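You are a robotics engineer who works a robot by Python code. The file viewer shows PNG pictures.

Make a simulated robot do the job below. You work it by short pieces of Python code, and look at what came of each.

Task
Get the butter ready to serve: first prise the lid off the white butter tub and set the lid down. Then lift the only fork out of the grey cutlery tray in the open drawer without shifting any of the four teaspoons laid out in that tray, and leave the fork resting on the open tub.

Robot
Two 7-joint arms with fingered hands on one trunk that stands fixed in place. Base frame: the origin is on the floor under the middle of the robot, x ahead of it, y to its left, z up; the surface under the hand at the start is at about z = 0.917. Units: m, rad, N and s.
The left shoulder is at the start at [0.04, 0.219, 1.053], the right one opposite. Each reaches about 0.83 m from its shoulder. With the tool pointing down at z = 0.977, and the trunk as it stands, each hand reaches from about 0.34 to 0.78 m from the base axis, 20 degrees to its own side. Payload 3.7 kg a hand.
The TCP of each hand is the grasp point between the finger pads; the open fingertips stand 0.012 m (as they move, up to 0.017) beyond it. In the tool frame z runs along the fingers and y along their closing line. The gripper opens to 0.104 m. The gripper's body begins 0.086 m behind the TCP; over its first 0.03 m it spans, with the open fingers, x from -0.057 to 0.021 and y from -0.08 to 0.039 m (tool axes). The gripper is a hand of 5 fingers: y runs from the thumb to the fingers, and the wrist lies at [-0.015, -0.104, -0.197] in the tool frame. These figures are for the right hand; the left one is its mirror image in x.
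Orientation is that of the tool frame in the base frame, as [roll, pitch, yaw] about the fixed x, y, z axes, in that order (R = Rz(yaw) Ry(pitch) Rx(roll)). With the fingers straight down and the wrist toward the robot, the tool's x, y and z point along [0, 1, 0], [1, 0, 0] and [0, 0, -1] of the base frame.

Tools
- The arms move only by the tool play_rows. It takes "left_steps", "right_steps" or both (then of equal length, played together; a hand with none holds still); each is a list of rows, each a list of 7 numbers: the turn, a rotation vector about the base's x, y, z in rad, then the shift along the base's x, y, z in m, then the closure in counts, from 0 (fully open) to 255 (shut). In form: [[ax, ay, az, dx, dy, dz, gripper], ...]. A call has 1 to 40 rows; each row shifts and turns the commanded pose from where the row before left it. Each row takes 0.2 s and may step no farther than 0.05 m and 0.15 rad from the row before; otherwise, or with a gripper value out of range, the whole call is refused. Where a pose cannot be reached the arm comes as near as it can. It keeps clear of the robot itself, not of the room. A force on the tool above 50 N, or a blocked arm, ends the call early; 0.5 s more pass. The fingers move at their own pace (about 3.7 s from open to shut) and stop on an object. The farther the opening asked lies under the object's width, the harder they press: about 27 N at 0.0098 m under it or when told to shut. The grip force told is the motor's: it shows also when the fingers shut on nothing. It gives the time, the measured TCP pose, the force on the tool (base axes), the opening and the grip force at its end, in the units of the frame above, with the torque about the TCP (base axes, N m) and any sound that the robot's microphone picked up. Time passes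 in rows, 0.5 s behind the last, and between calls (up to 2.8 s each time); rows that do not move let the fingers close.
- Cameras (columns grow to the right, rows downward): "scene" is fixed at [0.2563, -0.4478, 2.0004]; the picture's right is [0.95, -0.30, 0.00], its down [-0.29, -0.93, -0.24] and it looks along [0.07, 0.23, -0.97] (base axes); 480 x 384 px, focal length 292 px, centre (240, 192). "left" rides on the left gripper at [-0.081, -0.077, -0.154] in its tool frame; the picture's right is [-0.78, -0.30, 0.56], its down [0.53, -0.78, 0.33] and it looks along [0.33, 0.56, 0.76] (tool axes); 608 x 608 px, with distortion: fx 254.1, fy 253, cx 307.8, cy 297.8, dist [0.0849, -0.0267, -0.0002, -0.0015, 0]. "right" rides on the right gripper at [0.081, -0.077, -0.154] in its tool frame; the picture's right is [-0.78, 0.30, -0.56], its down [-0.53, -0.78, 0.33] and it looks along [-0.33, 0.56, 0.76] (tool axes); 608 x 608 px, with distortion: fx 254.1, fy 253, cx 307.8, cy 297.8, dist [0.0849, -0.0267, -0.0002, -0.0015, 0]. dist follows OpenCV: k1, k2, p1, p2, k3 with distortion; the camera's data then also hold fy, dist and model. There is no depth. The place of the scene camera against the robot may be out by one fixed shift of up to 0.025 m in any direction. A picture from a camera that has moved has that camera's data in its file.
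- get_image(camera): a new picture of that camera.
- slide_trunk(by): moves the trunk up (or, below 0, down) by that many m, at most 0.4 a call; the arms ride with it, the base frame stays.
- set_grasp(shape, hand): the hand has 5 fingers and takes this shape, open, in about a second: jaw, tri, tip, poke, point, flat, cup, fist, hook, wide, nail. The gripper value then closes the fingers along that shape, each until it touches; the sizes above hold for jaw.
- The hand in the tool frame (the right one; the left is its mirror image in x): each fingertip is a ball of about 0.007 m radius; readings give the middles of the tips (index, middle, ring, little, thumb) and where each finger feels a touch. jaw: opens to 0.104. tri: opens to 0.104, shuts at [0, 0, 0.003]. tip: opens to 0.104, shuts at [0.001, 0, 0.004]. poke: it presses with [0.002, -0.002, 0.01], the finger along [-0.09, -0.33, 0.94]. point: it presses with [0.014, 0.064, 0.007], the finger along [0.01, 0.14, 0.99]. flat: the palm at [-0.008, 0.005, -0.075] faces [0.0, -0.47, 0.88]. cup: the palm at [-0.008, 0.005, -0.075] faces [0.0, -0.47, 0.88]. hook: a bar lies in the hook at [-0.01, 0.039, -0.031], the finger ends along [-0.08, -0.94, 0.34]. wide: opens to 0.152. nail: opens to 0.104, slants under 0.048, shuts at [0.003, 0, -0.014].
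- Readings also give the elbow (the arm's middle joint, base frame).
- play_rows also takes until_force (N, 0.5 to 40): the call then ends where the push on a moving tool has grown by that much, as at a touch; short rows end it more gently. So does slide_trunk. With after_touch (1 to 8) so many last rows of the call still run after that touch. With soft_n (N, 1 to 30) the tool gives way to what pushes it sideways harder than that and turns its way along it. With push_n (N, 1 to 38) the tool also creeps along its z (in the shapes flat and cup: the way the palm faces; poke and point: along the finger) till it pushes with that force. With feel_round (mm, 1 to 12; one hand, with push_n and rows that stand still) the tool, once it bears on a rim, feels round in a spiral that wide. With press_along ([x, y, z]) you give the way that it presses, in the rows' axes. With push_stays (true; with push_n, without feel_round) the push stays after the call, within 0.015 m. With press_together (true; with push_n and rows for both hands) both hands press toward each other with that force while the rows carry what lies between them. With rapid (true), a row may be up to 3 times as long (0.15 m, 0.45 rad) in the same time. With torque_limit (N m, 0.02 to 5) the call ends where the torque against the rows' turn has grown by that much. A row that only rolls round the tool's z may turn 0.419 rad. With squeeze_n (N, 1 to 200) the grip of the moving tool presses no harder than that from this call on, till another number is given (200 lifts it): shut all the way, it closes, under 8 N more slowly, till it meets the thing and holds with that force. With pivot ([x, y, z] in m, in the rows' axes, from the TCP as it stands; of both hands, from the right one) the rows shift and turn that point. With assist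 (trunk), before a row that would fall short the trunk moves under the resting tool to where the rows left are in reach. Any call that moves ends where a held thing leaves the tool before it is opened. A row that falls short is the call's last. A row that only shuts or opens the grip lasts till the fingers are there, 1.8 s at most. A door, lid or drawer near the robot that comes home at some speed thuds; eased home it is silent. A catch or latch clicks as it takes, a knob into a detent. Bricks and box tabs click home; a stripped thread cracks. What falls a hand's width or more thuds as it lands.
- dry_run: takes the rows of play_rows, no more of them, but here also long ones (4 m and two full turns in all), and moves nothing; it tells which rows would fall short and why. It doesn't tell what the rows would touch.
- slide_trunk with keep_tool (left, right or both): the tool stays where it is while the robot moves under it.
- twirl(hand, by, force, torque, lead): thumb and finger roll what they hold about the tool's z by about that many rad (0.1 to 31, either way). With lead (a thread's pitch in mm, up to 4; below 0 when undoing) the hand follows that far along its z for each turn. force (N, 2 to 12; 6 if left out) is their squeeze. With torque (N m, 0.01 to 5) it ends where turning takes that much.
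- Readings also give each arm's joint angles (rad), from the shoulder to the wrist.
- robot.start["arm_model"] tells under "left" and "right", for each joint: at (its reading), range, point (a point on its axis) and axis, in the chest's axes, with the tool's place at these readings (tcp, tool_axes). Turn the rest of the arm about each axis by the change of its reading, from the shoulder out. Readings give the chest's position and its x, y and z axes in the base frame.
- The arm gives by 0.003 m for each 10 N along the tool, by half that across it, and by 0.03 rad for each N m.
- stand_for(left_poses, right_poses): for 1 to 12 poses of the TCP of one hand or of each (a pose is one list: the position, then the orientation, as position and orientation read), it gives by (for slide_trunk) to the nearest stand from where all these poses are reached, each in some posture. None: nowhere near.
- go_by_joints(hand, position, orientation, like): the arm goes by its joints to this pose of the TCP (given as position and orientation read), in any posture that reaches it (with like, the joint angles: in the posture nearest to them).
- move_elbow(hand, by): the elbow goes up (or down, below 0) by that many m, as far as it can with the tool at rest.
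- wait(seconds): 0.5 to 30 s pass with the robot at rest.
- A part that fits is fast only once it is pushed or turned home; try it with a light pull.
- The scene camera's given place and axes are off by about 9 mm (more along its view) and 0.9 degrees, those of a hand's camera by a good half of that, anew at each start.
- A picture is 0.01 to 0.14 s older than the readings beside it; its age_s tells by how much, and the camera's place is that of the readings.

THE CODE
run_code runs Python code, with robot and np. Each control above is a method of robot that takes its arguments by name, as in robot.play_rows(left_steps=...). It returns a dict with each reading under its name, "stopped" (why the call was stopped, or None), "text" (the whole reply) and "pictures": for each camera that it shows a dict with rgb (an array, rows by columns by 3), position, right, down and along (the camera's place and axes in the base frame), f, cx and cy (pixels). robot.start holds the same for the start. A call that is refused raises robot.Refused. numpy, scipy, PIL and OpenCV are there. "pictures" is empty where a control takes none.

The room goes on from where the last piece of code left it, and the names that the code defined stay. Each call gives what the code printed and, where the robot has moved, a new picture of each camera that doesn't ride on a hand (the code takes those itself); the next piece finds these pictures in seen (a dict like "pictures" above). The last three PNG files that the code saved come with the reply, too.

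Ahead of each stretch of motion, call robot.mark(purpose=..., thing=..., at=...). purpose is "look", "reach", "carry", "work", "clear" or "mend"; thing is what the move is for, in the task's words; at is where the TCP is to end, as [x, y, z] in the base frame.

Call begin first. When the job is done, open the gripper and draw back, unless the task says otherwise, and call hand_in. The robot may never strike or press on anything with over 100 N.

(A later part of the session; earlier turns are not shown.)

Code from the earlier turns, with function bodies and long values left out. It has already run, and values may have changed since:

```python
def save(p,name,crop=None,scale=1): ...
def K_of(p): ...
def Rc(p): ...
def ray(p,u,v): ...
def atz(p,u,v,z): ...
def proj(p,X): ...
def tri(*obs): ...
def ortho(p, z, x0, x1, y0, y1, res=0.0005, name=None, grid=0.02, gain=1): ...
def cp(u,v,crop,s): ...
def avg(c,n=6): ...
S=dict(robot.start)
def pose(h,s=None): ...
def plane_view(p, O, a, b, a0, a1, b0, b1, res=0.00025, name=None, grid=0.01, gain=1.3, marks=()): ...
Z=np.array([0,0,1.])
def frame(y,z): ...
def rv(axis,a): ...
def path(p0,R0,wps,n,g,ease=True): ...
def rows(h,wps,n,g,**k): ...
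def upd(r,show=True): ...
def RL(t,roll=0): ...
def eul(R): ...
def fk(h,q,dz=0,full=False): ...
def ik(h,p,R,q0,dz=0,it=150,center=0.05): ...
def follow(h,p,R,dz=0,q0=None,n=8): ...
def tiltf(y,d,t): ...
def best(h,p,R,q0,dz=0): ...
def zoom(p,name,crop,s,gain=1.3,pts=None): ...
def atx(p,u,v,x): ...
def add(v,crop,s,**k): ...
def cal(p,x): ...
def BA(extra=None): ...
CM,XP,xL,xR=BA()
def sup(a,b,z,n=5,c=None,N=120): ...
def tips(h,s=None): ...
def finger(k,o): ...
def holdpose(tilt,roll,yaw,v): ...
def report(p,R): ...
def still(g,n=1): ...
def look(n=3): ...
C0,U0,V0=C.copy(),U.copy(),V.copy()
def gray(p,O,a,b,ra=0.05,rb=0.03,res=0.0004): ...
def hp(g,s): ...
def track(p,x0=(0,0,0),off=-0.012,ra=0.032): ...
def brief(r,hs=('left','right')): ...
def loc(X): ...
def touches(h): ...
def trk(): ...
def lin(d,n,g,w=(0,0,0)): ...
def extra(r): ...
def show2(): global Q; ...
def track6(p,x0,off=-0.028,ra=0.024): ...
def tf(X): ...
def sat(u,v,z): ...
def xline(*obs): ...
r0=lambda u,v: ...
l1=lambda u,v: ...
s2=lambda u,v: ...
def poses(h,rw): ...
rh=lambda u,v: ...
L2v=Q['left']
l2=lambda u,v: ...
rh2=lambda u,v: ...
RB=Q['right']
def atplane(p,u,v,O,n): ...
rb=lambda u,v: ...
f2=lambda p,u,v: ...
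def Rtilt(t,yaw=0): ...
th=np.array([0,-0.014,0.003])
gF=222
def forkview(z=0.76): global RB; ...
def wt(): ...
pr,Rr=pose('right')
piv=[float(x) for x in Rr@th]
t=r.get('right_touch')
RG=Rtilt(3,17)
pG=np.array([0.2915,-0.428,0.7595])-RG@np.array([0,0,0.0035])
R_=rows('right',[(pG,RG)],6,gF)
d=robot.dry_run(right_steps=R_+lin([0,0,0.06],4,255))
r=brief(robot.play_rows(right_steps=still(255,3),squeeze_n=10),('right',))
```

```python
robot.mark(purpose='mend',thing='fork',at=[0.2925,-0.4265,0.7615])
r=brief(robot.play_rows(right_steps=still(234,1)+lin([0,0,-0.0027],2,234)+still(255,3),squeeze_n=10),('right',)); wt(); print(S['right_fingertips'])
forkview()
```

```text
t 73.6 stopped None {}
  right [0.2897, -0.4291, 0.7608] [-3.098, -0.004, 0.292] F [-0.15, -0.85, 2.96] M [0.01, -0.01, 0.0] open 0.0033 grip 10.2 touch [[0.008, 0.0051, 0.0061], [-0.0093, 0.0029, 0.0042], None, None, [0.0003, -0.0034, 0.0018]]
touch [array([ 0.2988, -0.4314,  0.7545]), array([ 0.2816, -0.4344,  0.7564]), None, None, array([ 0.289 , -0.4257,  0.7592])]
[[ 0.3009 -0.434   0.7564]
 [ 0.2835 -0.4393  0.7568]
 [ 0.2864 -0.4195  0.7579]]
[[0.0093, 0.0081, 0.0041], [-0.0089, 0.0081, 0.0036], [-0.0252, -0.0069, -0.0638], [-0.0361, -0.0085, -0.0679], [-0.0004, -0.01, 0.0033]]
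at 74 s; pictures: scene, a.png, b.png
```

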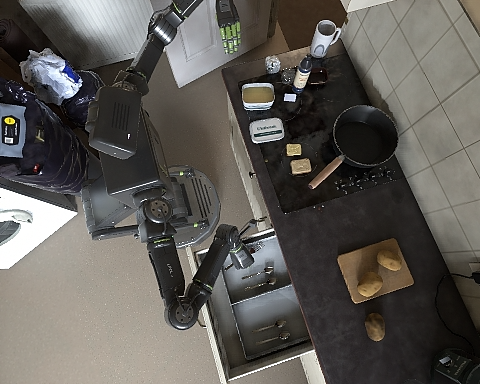

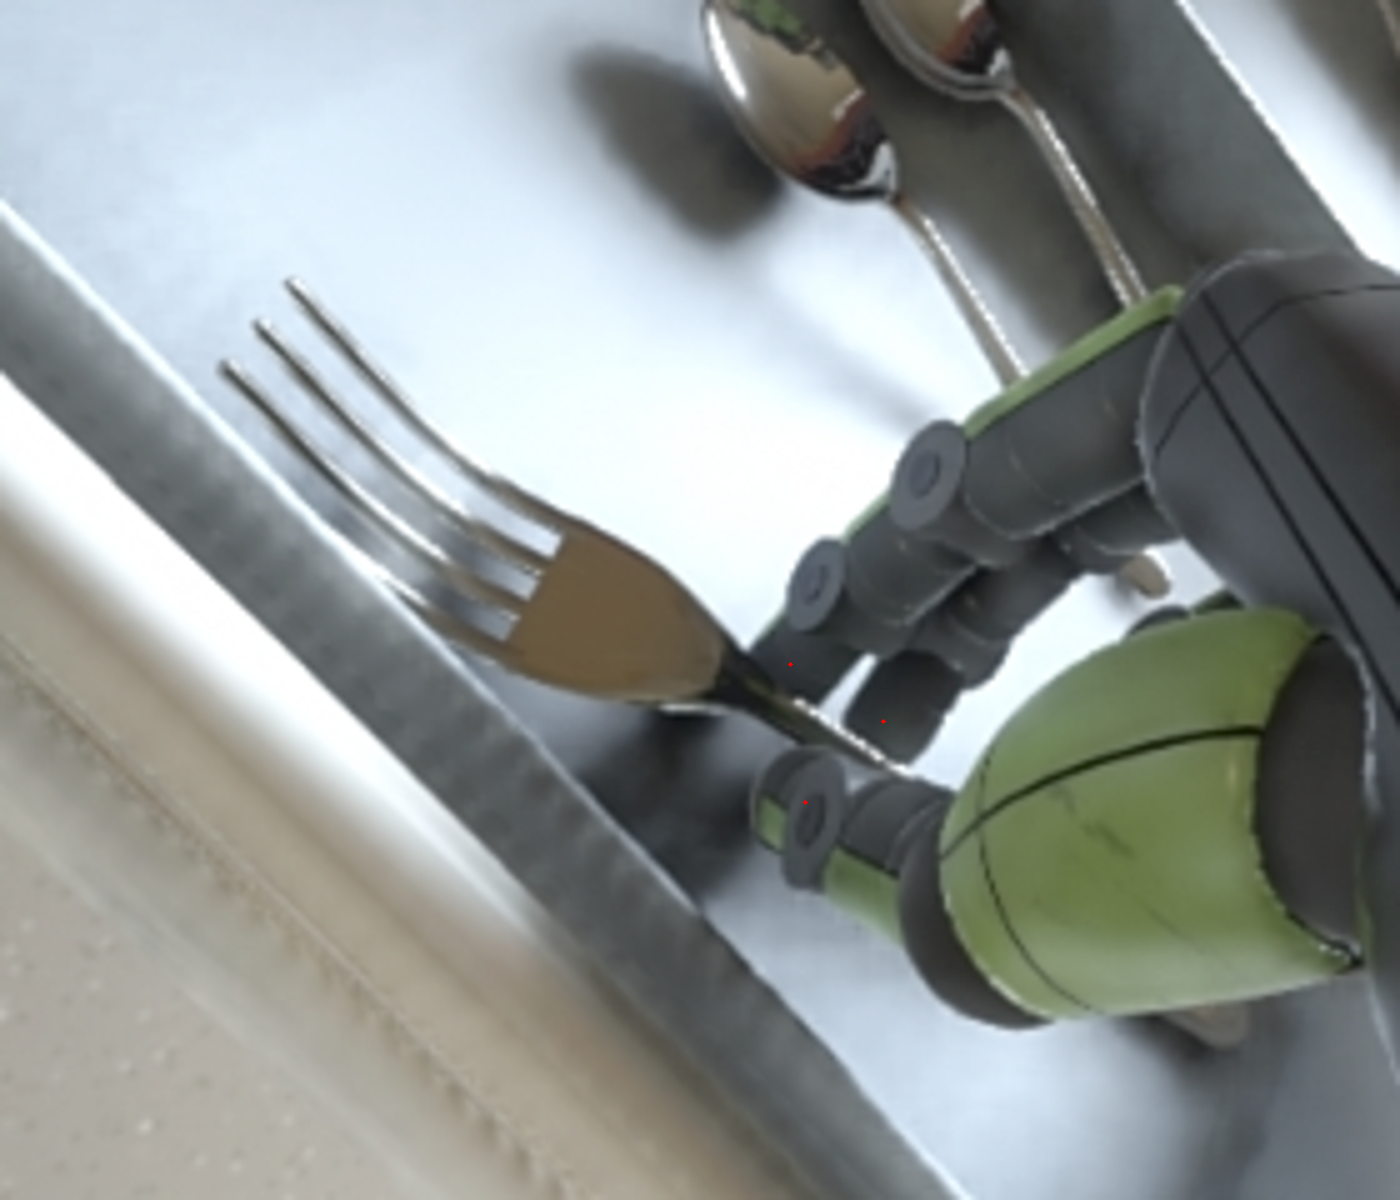

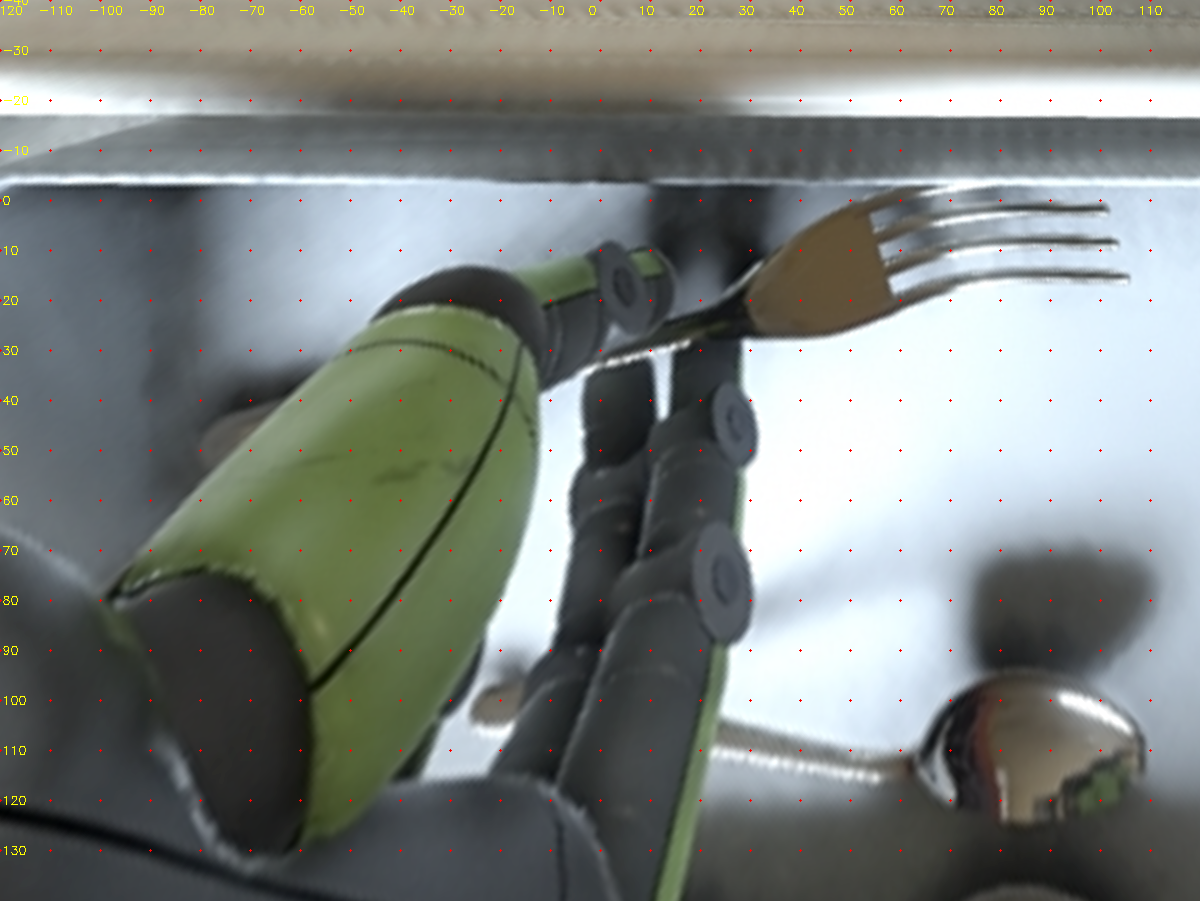

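```python
pr,Rr=pose('right'); pGrip,RGrip=pr,Rr; RB0=RB
robot.mark(purpose='carry',thing='fork',at=[0.52,0.148,0.995])
r=brief(robot.play_rows(right_steps=rows('right',[(pr+[0,-0.001,0.012],Rr),(pr+[0,-0.004,0.045],Rr)],7,255)),('right',)); wt(); print(S['right_fingertips'])
RB=cal(avg('right',4),xR); zoom(RB,'a.png',(140,200,420,440),5,gain=1.2)
LV=cal(avg('left',4),xL)
Ct=C0+0.001*U0+0.0115*V0; C,U,V=Ct,U0,V0
pts=np.r_[sup(.061,.043,.984,N=60),sup(.055,.038,.917,N=60)]
zoom(LV,'b.png',(235,245,365,375),9,pts=proj(LV,pts))
zoom(L2v,'c.png',(190,470,608,608),3,pts=proj(L2v,pts))
```

```text
t 75.7 stopped None {}
  right [0.2897, -0.4318, 0.8041] [-3.093, 0.0, 0.295] F [-0.1, -0.1, -0.4] M [0.01, 0.01, -0.03] open 0.003 grip 10.0 touch [[0.0091, 0.0017, 0.0013], [-0.0093, 0.0032, 0.004], None, None, [0.0003, -0.0034, 0.0028]]
touch [array([ 0.2989, -0.4307,  0.8027]), array([ 0.2817, -0.4374,  0.7999]), None, None, array([ 0.289 , -0.4283,  0.8015])]
[[ 0.2999 -0.4348  0.8   ]
 [ 0.2839 -0.4415  0.7992]
 [ 0.2864 -0.4222  0.8013]]
[[0.0089, 0.006, 0.0038], [-0.0084, 0.0078, 0.0045], [-0.0261, -0.0047, -0.0654], [-0.0374, -0.0063, -0.0698], [-0.0004, -0.01, 0.0033]]
at 77 s; pictures: scene, a.png, b.png, c.png
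```

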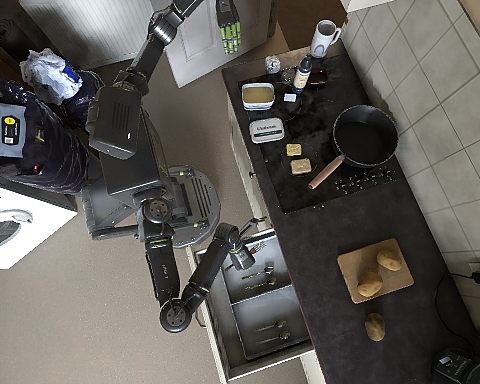

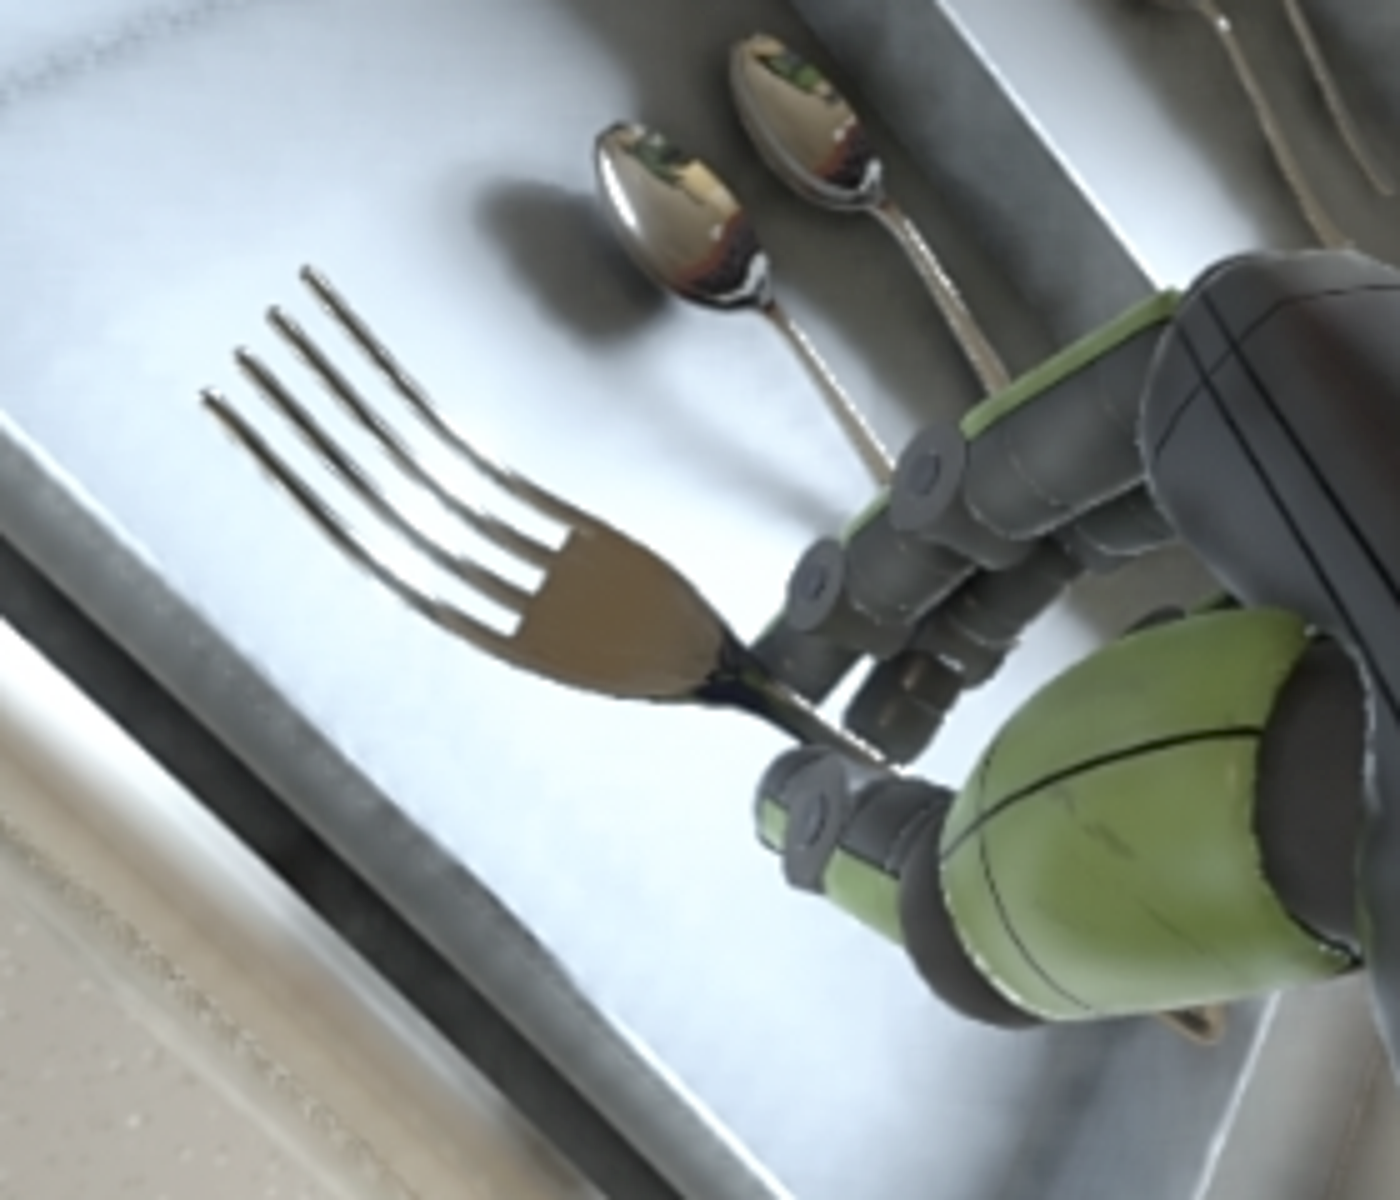

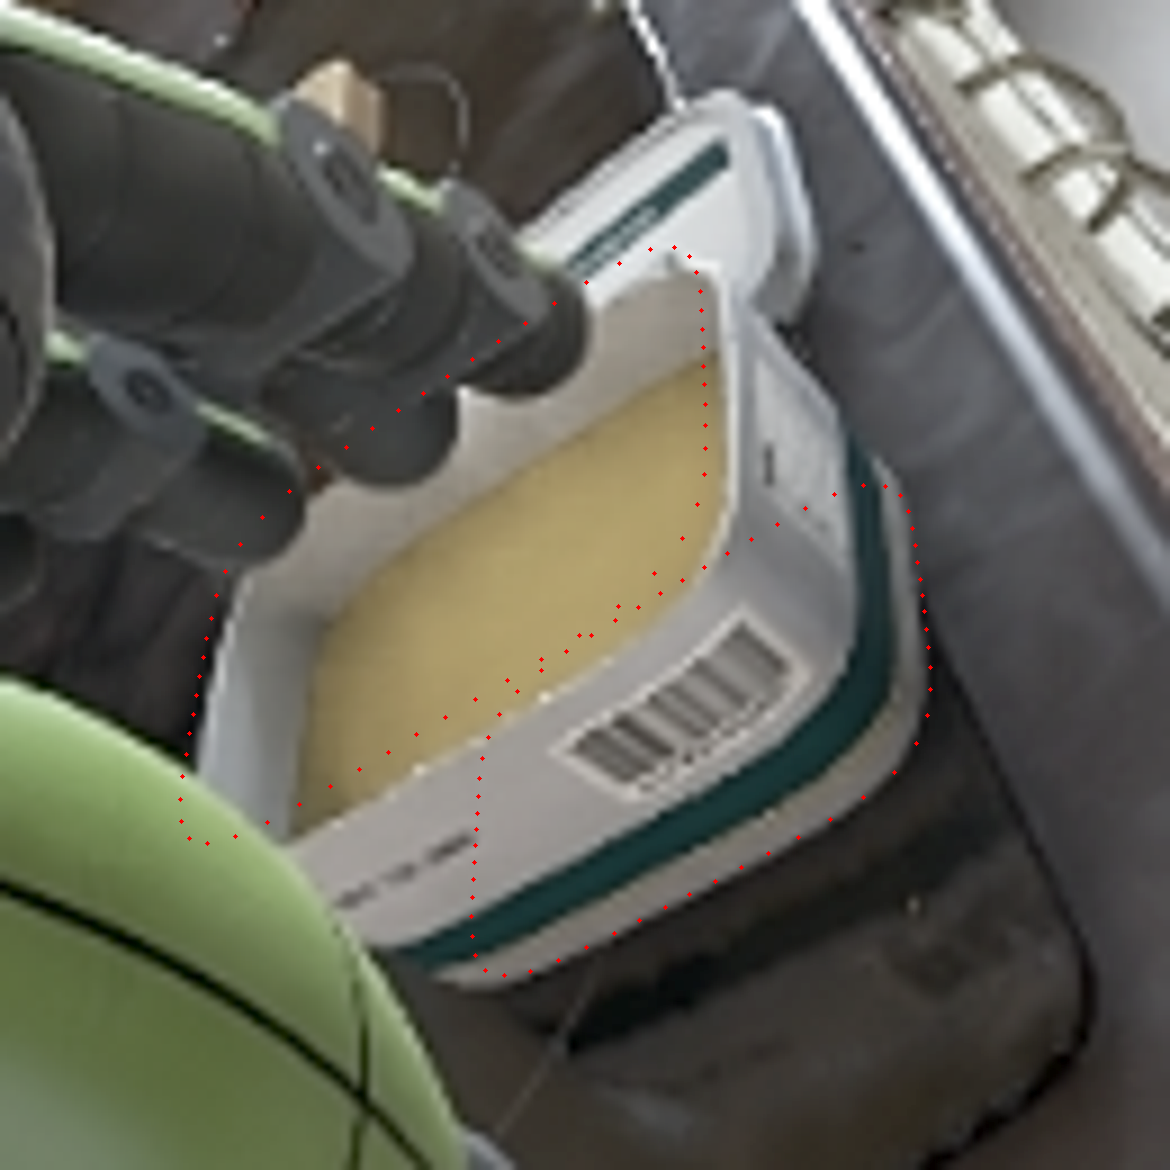

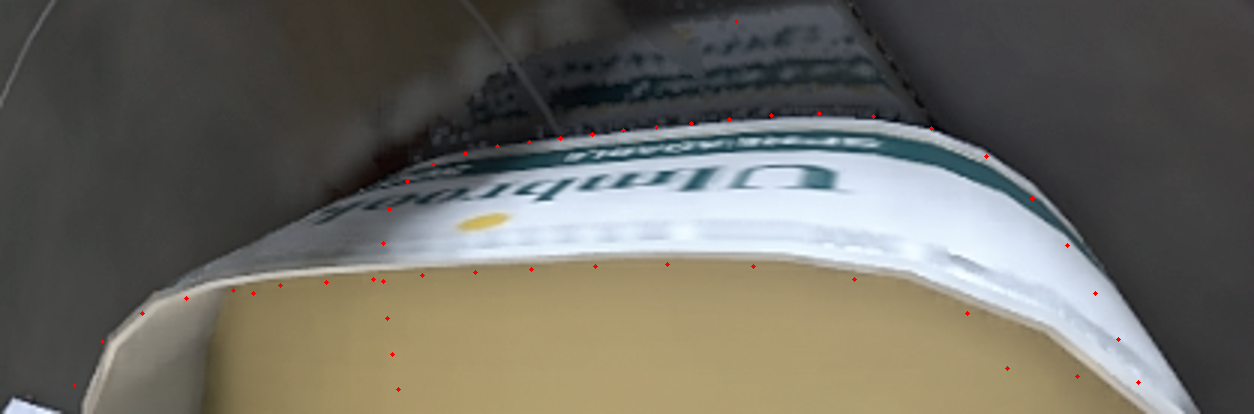

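```python
pr,Rr=pose('right')
def Ry_(yaw,pitch=0): return rv(Z,np.radians(yaw-17))@RGrip@rv([0,1,0],np.radians(pitch))
RP=Ry_(82,1.5); print(RP)
pP=Ct-0.005*V+Z*1.012
WR=[(pr+[0.003,0,0.055],Ry_(30)),(np.array([0.305,-0.415,0.93]),Ry_(62)),(np.array([0.36,-0.33,1.0]),Ry_(88)),(np.array([0.46,-0.08,1.035]),Ry_(88)),(pP+[-0.006,-0.03,0.015],RP),(pP,RP)]
R_=rows('right',WR,32,255)
print(np.linalg.norm(np.array(R_)[:,:3],axis=1).max(),np.linalg.norm(np.array(R_)[:,3:6],axis=1).max())
print(robot.dry_run(right_steps=R_)['text'])
q=np.array(S['right_joint angles'])
for p,R in poses('right',R_):
    q,e,m,el=ik('right',p,R,q,it=20,center=0.01)
    print(p,'tine',p+R@[0.097,0,0],'end',p+R@[-0.1,0,0.012],q.round(2),round(e,3))
```

```text
[[ 0.1449  0.9887 -0.0388]
 [ 0.989  -0.1435  0.0361]
 [ 0.0302 -0.0436 -0.9986]]
0.11935467323962529 0.036774137543154825
every row is in reach
right fingertips at the last pose, as now bent (base frame): [[0.528, 0.15, 1.01], [0.526, 0.133, 1.01], [0.515, 0.115, 1.078], [0.512, 0.104, 1.083], [0.511, 0.144, 1.011]]
[ 0.2902 -0.4318  0.8172] tine [ 0.3816 -0.3993  0.8172] end [ 0.1958 -0.4648  0.8051] [ 1.06  1.69 -1.25  2.45 -2.21  1.67 -1.12] 0.0
[ 0.291  -0.4318  0.8326] tine [ 0.3803 -0.3941  0.8328] end [ 0.1986 -0.4702  0.8205] [ 1.08  1.73 -1.21  2.47 -2.18  1.66 -1.2 ] 0.0
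[ 0.2919 -0.4318  0.8489] tine [ 0.3785 -0.3881  0.8492] end [ 0.2024 -0.4764  0.8366] [ 1.1   1.76 -1.16  2.48 -2.14  1.63 -1.29] 0.0
[ 0.2931 -0.4318  0.8635] tine [ 0.3761 -0.3815  0.8639] end [ 0.2074 -0.4831  0.8511] [ 1.11  1.8  -1.12  2.48 -2.1   1.6  -1.4 ] 0.0
[ 0.2945 -0.431   0.8766] tine [ 0.3728 -0.3738  0.877 ] end [ 0.2134 -0.4895  0.8643] [ 1.13  1.83 -1.08  2.48 -2.05  1.55 -1.51] 0.0
[ 0.296  -0.4291  0.8889] tine [ 0.3686 -0.3648  0.8892] end [ 0.2208 -0.495   0.8765] [ 1.14  1.87 -1.04  2.48 -2.01  1.5  -1.62] 0.0
[ 0.2979 -0.4261  0.9005] tine [ 0.3637 -0.3548  0.9009] end [ 0.2298 -0.4992  0.8882] [ 1.15  1.89 -1.01  2.47 -1.95  1.45 -1.75] 0.0
[ 0.3005 -0.4219  0.9125] tine [ 0.3582 -0.3439  0.9129] end [ 0.2406 -0.5019  0.9001] [ 1.17  1.91 -0.98  2.46 -1.89  1.4  -1.88] 0.0
[ 0.3039 -0.4165  0.9261] tine [ 0.3524 -0.3325  0.9265] end [ 0.2535 -0.5028  0.9137] [ 1.19  1.92 -0.94  2.43 -1.82  1.37 -2.02] 0.0
[ 0.3106 -0.4072  0.9432] tine [ 0.3494 -0.3183  0.9436] end [ 0.2701 -0.4986  0.9309] [ 1.2   1.89 -0.87  2.4  -1.74  1.38 -2.14] 0.0
[ 0.324  -0.3879  0.964 ] tine [ 0.3525 -0.2952  0.9643] end [ 0.2941 -0.4833  0.9516] [ 1.21  1.79 -0.77  2.36 -1.67  1.45 -2.22] 0.0
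[ 0.341  -0.3622  0.984 ] tine [ 0.3585 -0.2668  0.9844] end [ 0.3224 -0.4604  0.9716] [ 1.21  1.63 -0.67  2.32 -1.64  1.57 -2.27] 0.0
[ 0.3574 -0.3349  0.9984] tine [ 0.3634 -0.2381  0.9988] end [ 0.3506 -0.4346  0.986 ] [ 1.25  1.46 -0.62  2.27 -1.64  1.67 -2.32] 0.0
[ 0.3709 -0.3086  1.0059] tine [ 0.3747 -0.2117  1.0063] end [ 0.3664 -0.4084  0.9935] [ 1.33  1.31 -0.66  2.25 -1.68  1.77 -2.27] 0.0
[ 0.3842 -0.2802  1.0127] tine [ 0.388  -0.1833  1.0131] end [ 0.3797 -0.3801  1.0003] [ 1.43  1.18 -0.75  2.23 -1.72  1.84 -2.19] 0.0
[ 0.3973 -0.2502  1.0188] tine [ 0.4012 -0.1533  1.0192] end [ 0.3928 -0.3501  1.0064] [ 1.53  1.07 -0.86  2.2  -1.74  1.87 -2.11] 0.0
[ 0.4101 -0.219   1.024 ] tine [ 0.4139 -0.1221  1.0244] end [ 0.4056 -0.3189  1.0116] [ 1.63  0.96 -0.97  2.16 -1.76  1.87 -2.03] 0.0
[ 0.4224 -0.1872  1.0283] tine [ 0.4262 -0.0903  1.0287] end [ 0.4179 -0.2871  1.0159] [ 1.71  0.87 -1.08  2.11 -1.77  1.85 -1.97] 0.0
[ 0.4341 -0.1553  1.0316] tine [ 0.438  -0.0584  1.032 ] end [ 0.4297 -0.2552  1.0192] [ 1.78  0.77 -1.17  2.05 -1.77  1.82 -1.91] 0.0
[ 0.4452 -0.124   1.0338] tine [ 0.449  -0.027   1.0342] end [ 0.4407 -0.2238  1.0214] [ 1.84  0.68 -1.25  1.98 -1.77  1.78 -1.86] 0.0
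[ 0.4555 -0.0936  1.0349] tine [0.4593 0.0033 1.0353] end [ 0.451  -0.1934  1.0225] [ 1.89  0.58 -1.32  1.91 -1.77  1.75 -1.83] 0.0
[ 0.465  -0.0644  1.035 ] tine [0.4697 0.0324 1.0356] end [ 0.4597 -0.1642  1.0224] [ 1.92  0.49 -1.39  1.83 -1.77  1.71 -1.79] 0.0
[ 0.474  -0.0358  1.0347] tine [0.4802 0.061  1.0356] end [ 0.4671 -0.1355  1.0217] [ 1.96  0.4  -1.44  1.75 -1.76  1.68 -1.76] 0.0
[ 0.4824 -0.0081  1.0341] tine [0.49   0.0886 1.0354] end [ 0.474  -0.1075  1.0207] [ 1.98  0.32 -1.48  1.67 -1.76  1.65 -1.73] 0.0
[0.49   0.0184 1.0332] tine [0.499  0.1149 1.0349] end [ 0.4802 -0.0809  1.0195] [ 2.    0.23 -1.52  1.58 -1.75  1.62 -1.71] 0.0
[0.4968 0.0431 1.0321] tine [0.5071 0.1395 1.0341] end [ 0.4857 -0.056   1.0181] [ 2.01  0.15 -1.55  1.49 -1.74  1.6  -1.7 ] 0.0
[0.5027 0.0658 1.0308] tine [0.5143 0.1621 1.0331] end [ 0.4904 -0.0331  1.0165] [ 2.02  0.07 -1.57  1.4  -1.72  1.58 -1.7 ] 0.0
[0.5078 0.0862 1.0293] tine [0.5204 0.1824 1.0319] end [ 0.4944 -0.0125  1.0147] [ 2.03  0.   -1.59  1.31 -1.71  1.56 -1.7 ] 0.0
[0.5121 0.1042 1.0278] tine [0.5257 0.2002 1.0306] end [0.4976 0.0057 1.0129] [ 2.03 -0.06 -1.61  1.23 -1.7   1.55 -1.71] 0.0
[0.5155 0.1196 1.0252] tine [0.5295 0.2156 1.0282] end [0.5005 0.0212 1.0102] [ 2.03 -0.12 -1.63  1.16 -1.7   1.54 -1.72] 0.0
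[0.518  0.1323 1.0184] tine [0.5321 0.2283 1.0213] end [0.5031 0.0339 1.0034] [ 2.03 -0.16 -1.64  1.11 -1.69  1.52 -1.72] 0.0
[0.52   0.1425 1.012 ] tine [0.534  0.2384 1.0149] end [0.505 0.044 0.997] [ 2.02 -0.2  -1.66  1.07 -1.69  1.51 -1.73] 0.0
at 79 s; pictures: scene
```

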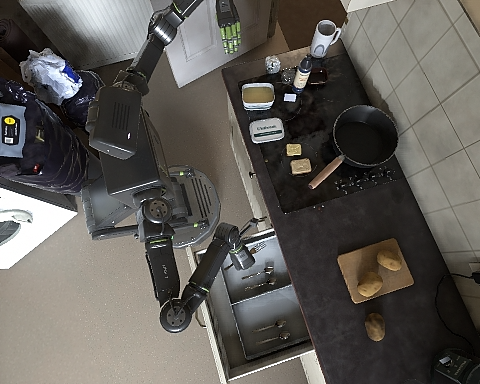

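```python
robot.mark(purpose='carry',thing='fork',at=[float(pP[0]),float(pP[1]),0.988])
r=brief(robot.play_rows(right_steps=R_),('right',)); wt(); print(S['right_joint angles'])
Q=look(4); sc4=avg('scene',6)
pts=np.r_[sup(.061,.043,.979,N=60)]
zoom(Q['right'],'a.png',(140,200,440,470),4,gain=1.2,pts=proj(Q['right'],pts))
zoom(Q['left'],'b.png',(215,215,375,375),7,pts=proj(Q['left'],pts))
plane_view(Q['right'],Ct+Z*0.979,U,-V,-0.085,0.085,-0.11,0.11,res=0.0002,name='c.png')
```

```text
t 86.3 stopped None {}
  right [0.5203, 0.1449, 1.0144] [-3.099, -0.032, 1.431] F [0.7, 0.1, -1.3] M [0.01, 0.0, 0.02] open 0.0025 grip 10.3 touch [[0.0091, 0.0017, 0.0011], [-0.0082, 0.0029, 0.0041], None, None, [-0.0006, -0.004, 0.0017]]
touch [array([0.5232, 0.1537, 1.0135]), array([0.5219, 0.1365, 1.0099]), None, None, array([0.5162, 0.1449, 1.0129])]
[[0.5273 0.153  1.0106]
 [0.528  0.1358 1.0106]
 [0.5102 0.146  1.0115]]
[1.967, -0.185, -1.555, 1.087, -1.791, 1.574, -1.73]
at 87 s; pictures: scene, a.png, b.png, c.png
```

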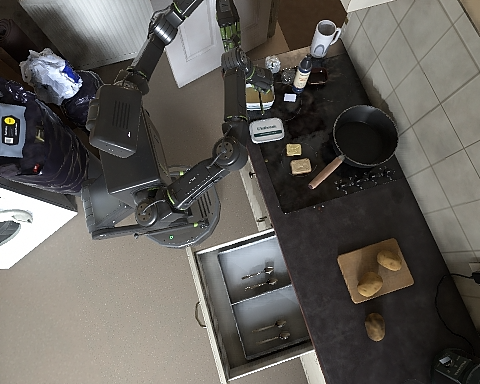

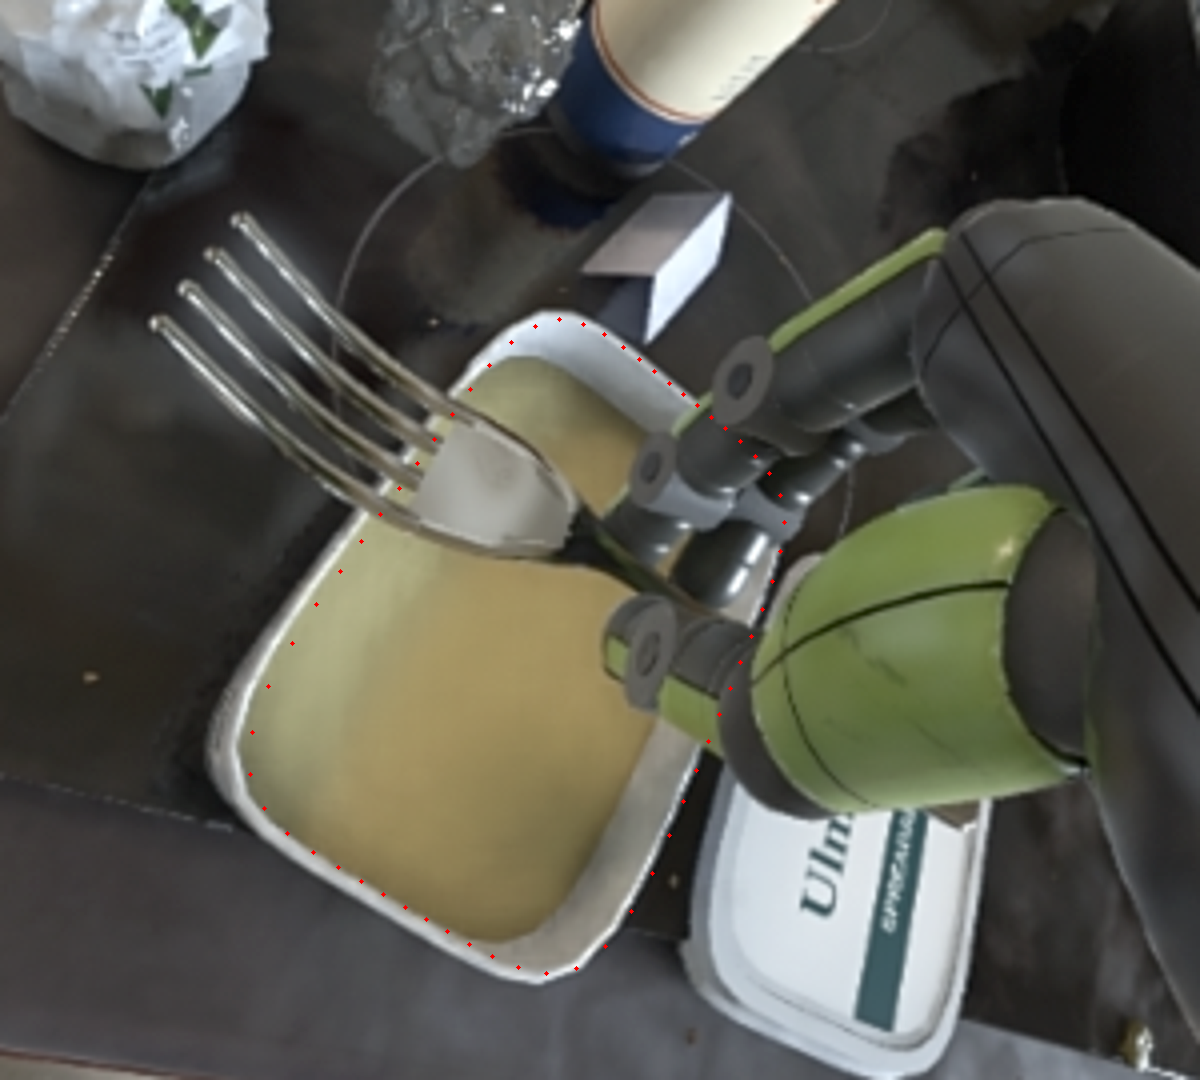

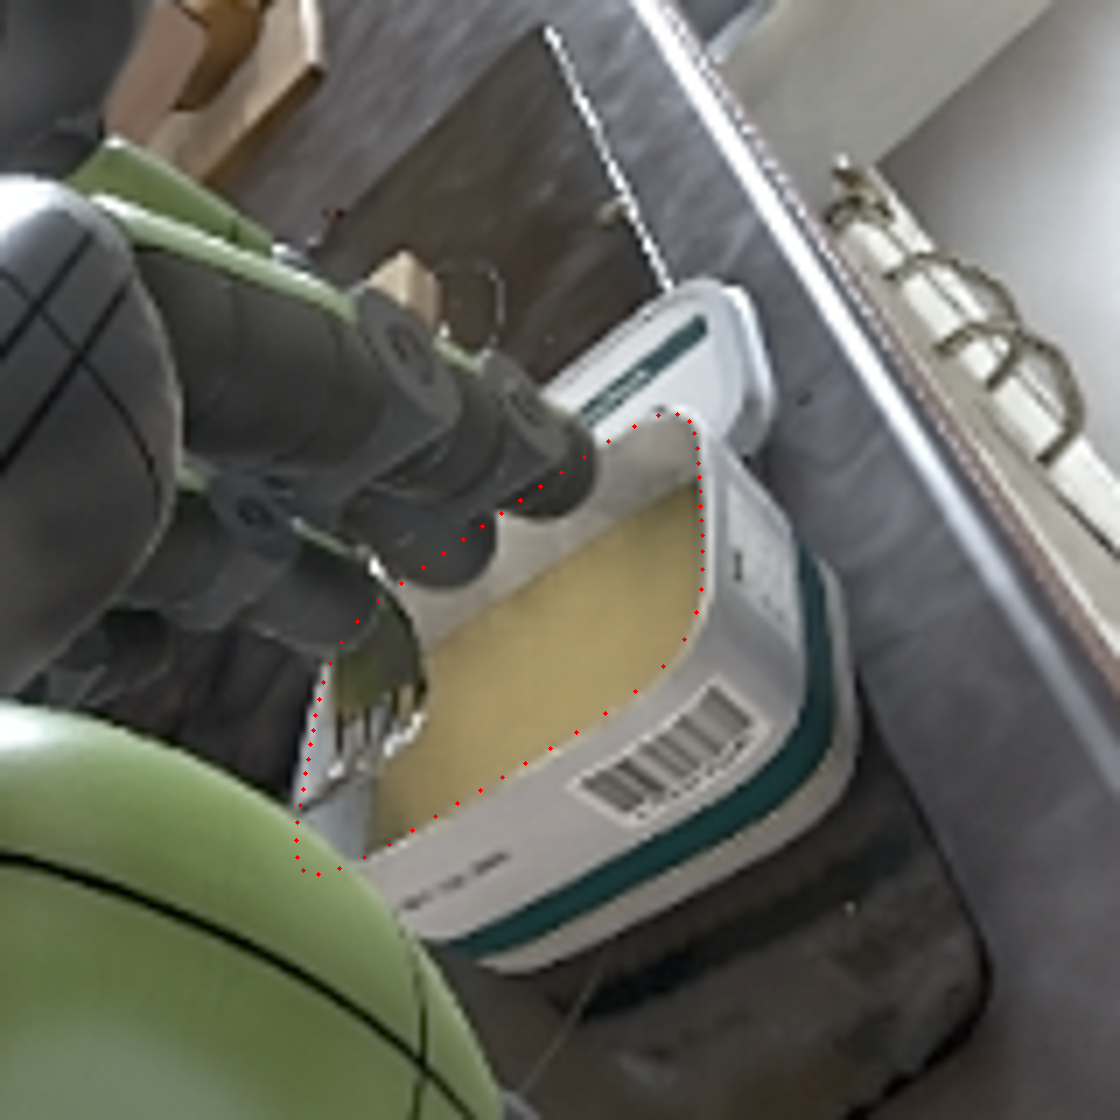

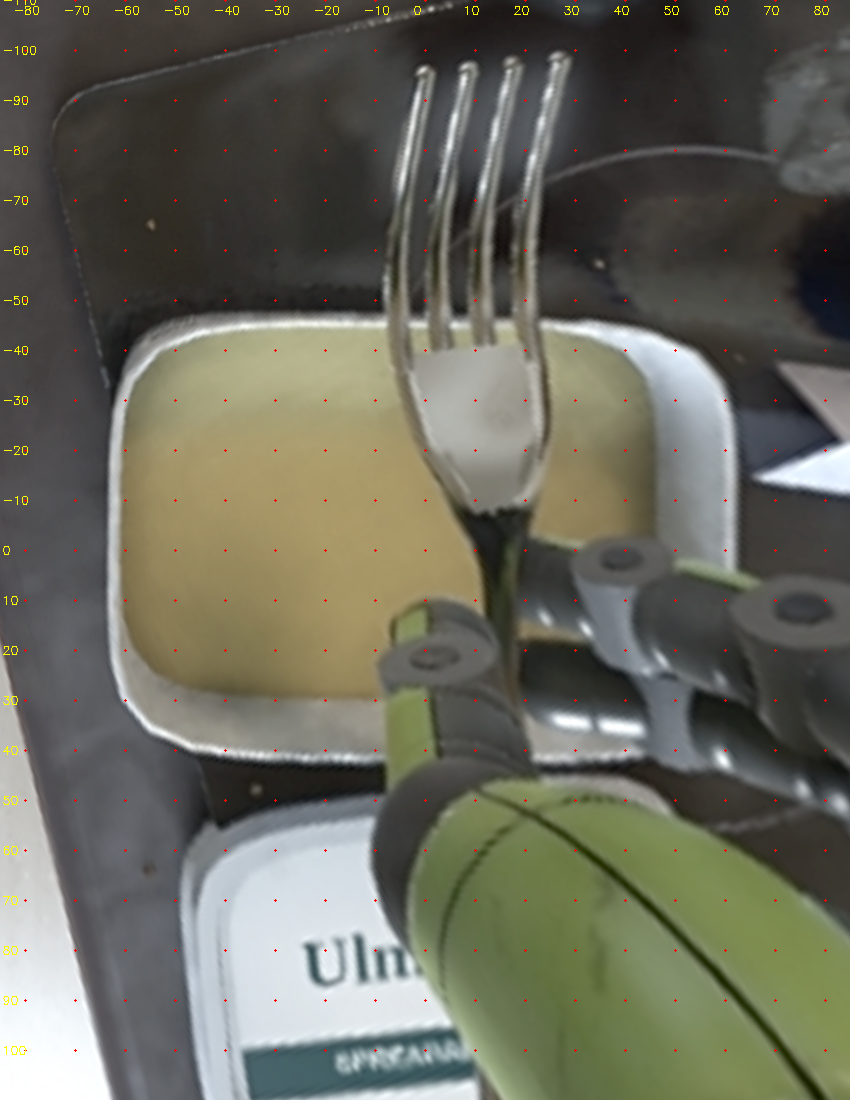

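```python
r=brief(robot.play_rows(right_steps=lin([0,0.0005,-0.019],5,255)+lin([0,0,-0.0105],9,255),until_force=1.6),('right',)); wt()
Q=look(3)
zoom(Q['right'],'a.png',(140,200,440,470),4,gain=1.2)
zoom(Q['left'],'b.png',(215,215,375,375),7)
plane_view(Q['right'],Ct+Z*0.979,U,-V,-0.085,0.085,-0.11,0.11,res=0.0002,name='c.png')
```

```text
t 92.4 stopped None {}
  right [0.5211, 0.1425, 0.9848] [-3.099, -0.032, 1.431] F [-1.4, 0.1, 1.0] M [0.0, -0.01, -0.01] open 0.0025 grip 10.0 touch [[0.0091, 0.0019, 0.0005], [-0.0079, 0.0027, 0.0032], None, None, [0.0, -0.0042, 0.0013]]
touch [array([0.5242, 0.1513, 0.9845]), array([0.5226, 0.1344, 0.9812]), None, None, array([0.5169, 0.1431, 0.9837])]
[[0.5281 0.1506 0.981 ]
 [0.5288 0.1334 0.981 ]
 [0.511  0.1436 0.9819]]
at 93 s; pictures: scene, a.png, b.png, c.png
```

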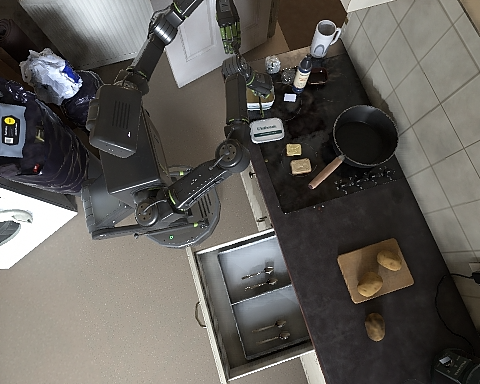

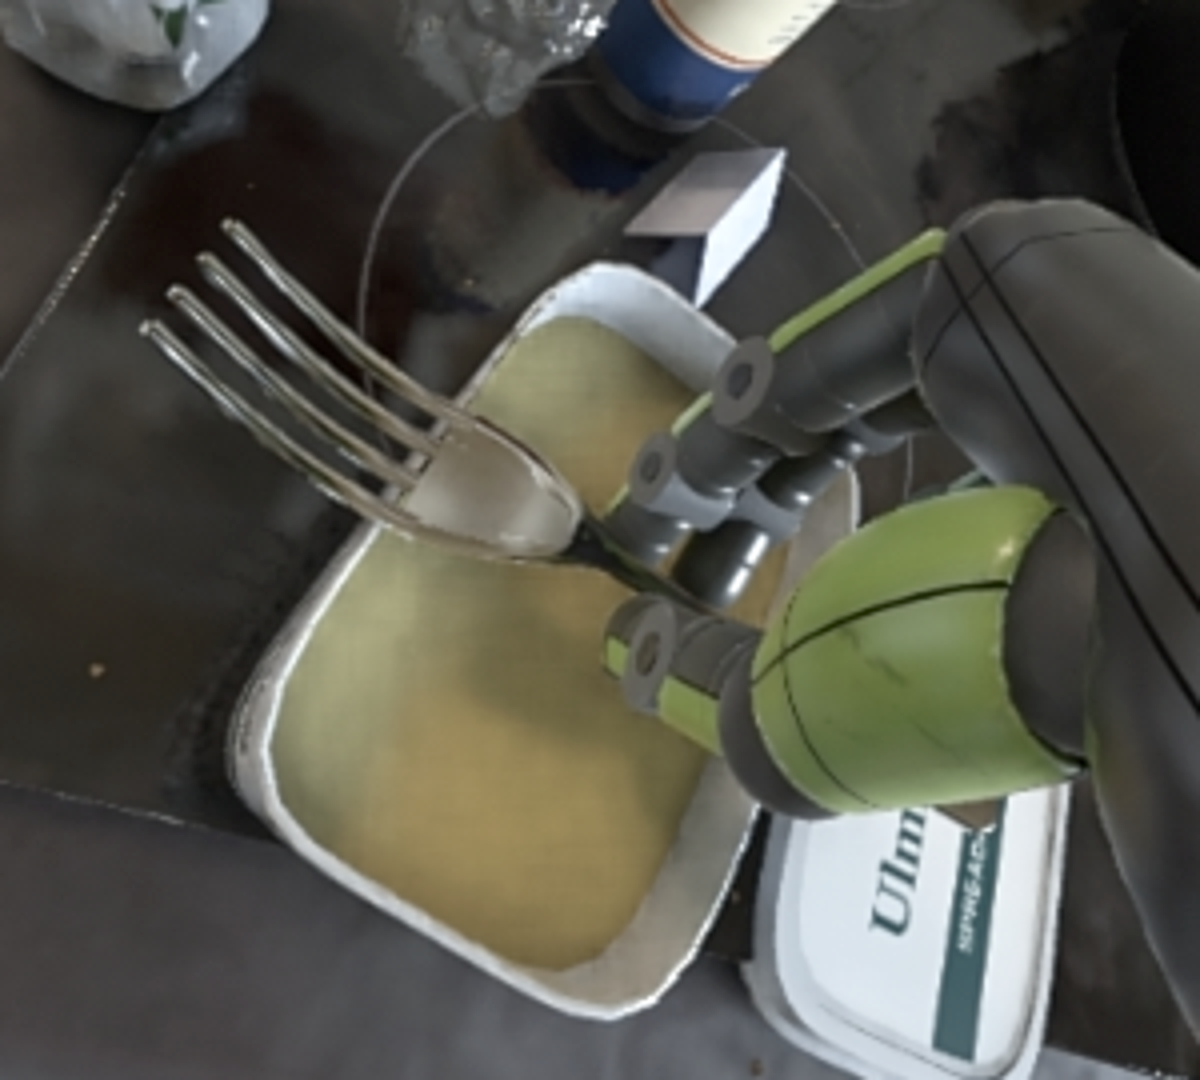

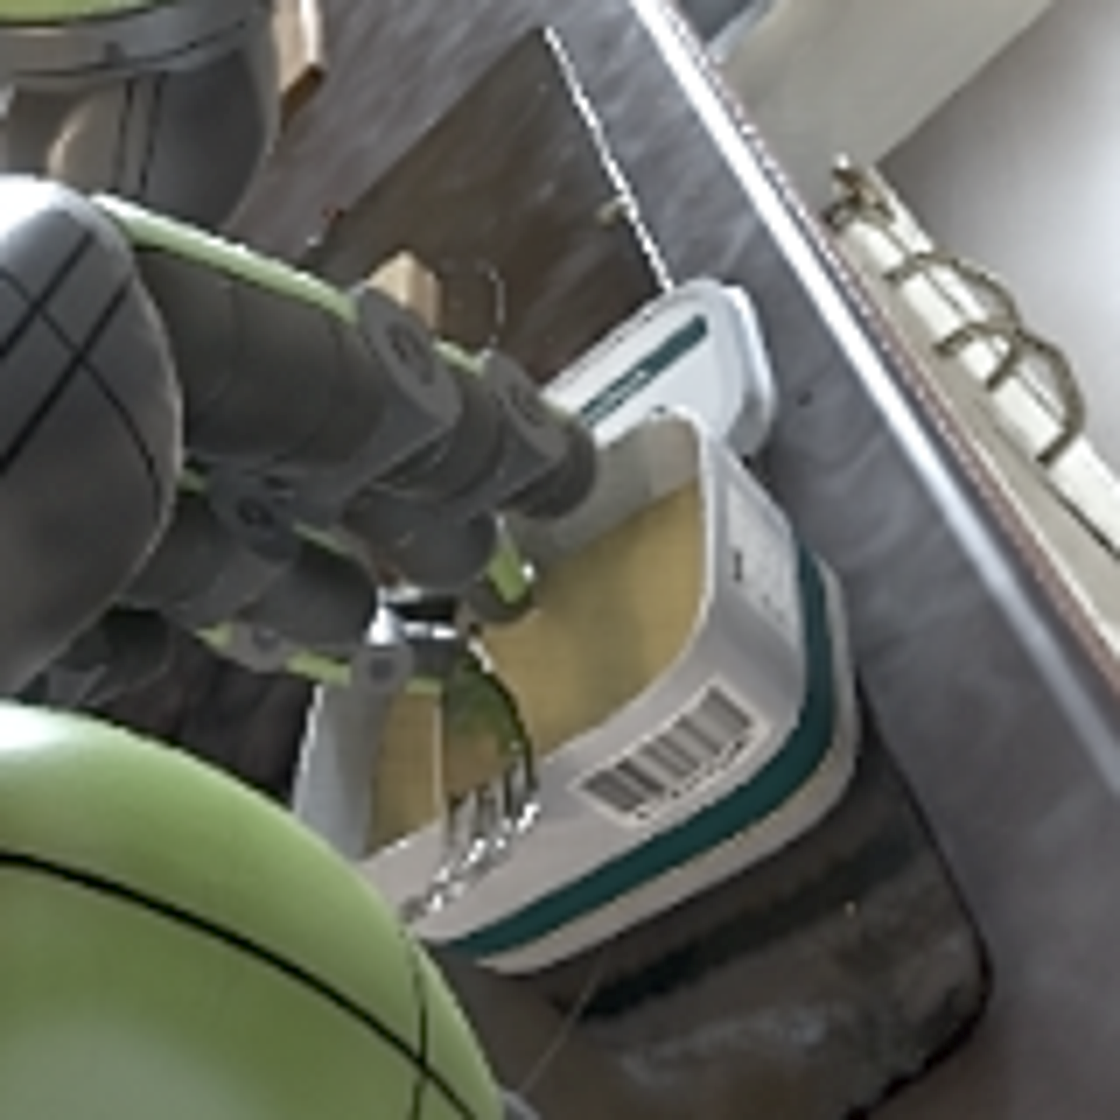

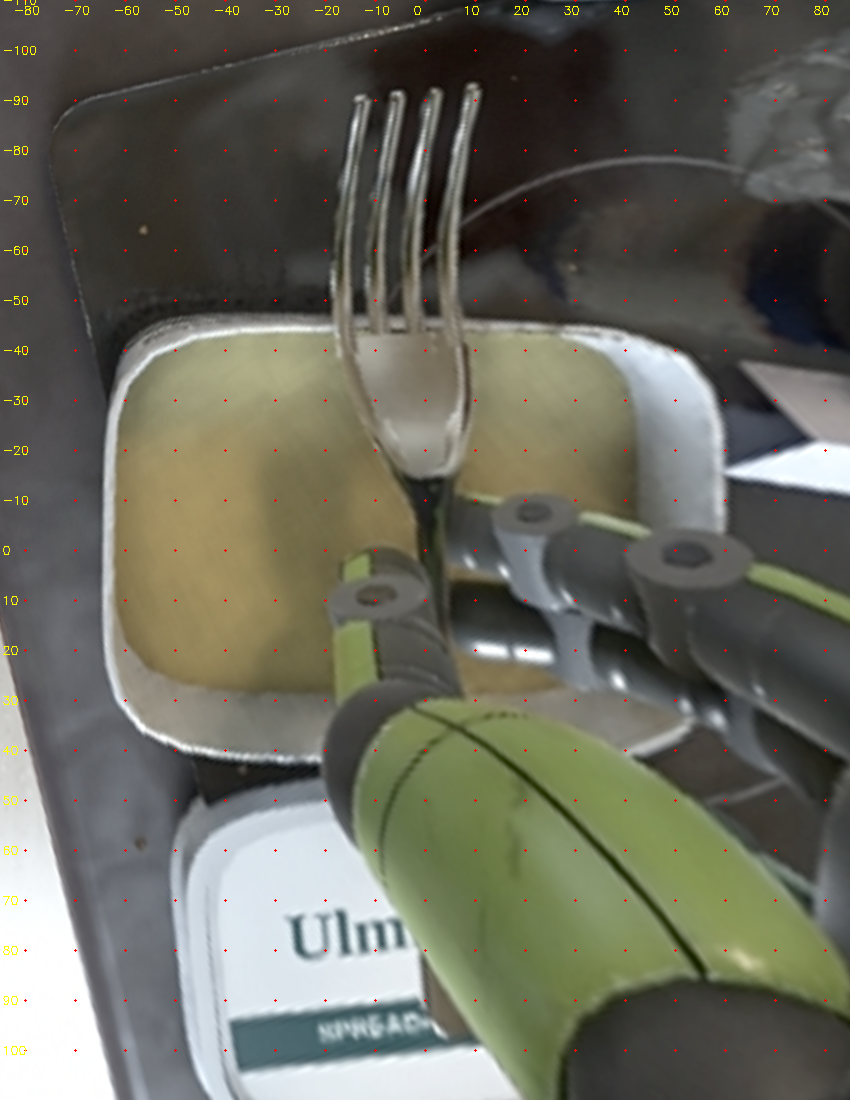

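```python
pr,Rr=pose('right'); pEnd=np.array([0.48,-0.12,1.12])
R_=rows('right',[(pr+Z*0.03,Rr),(pr+[-0.003,-0.02,0.075],Rr),(pEnd,Ry_(88))],16,180)
for i,w in enumerate(R_): w[6]=180. if i<3 else 0.
d=robot.dry_run(right_steps=R_); print(d['text'])
robot.mark(purpose='clear',thing='fork',at=[float(x) for x in pEnd])
r=brief(robot.play_rows(right_steps=still(190,1)),('right',))
RB=cal(avg('right',2),xR); plane_view(RB,Ct+Z*0.979,U,-V,-0.085,0.085,-0.11,0.11,res=0.0003,name='a.png')
if not r.get('right_touch') and d['text'].startswith('every'):
    r=brief(robot.play_rows(right_steps=R_))
Q=look(4); sc5=avg('scene',8)
zoom(Q['left'],'b.png',(215,215,375,375),6)
save(sc5,'c.png',scale=3)
```

```text
every row is in reach
right fingertips at the last pose, as now bent (base frame): [[0.486, -0.111, 1.115], [0.487, -0.128, 1.116], [0.476, -0.145, 1.184], [0.475, -0.156, 1.189], [0.47, -0.119, 1.117]]
t 96.4 stopped None {}
  right [0.521, 0.1424, 0.9846] [-3.099, -0.032, 1.431] F [-0.01, 0.2, 0.39] M [-0.02, -0.01, -0.01] open 0.027 grip 0.0 touch None
t 100.6 stopped None {}
  left [0.4511, 0.3399, 1.0587] [2.82, -0.041, -0.116] F [0.2, 0.1, -0.4] M [-0.01, -0.01, 0.03] open 0.0977 grip 0.0 touch None
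  right [0.4791, -0.1195, 1.119] [-3.1, -0.002, 1.525] F [-0.1, -0.2, 0.4] M [0.0, 0.0, 0.02] open 0.0963 grip 0.0 touch None
at 102 s; pictures: scene, a.png, b.png, c.png
```

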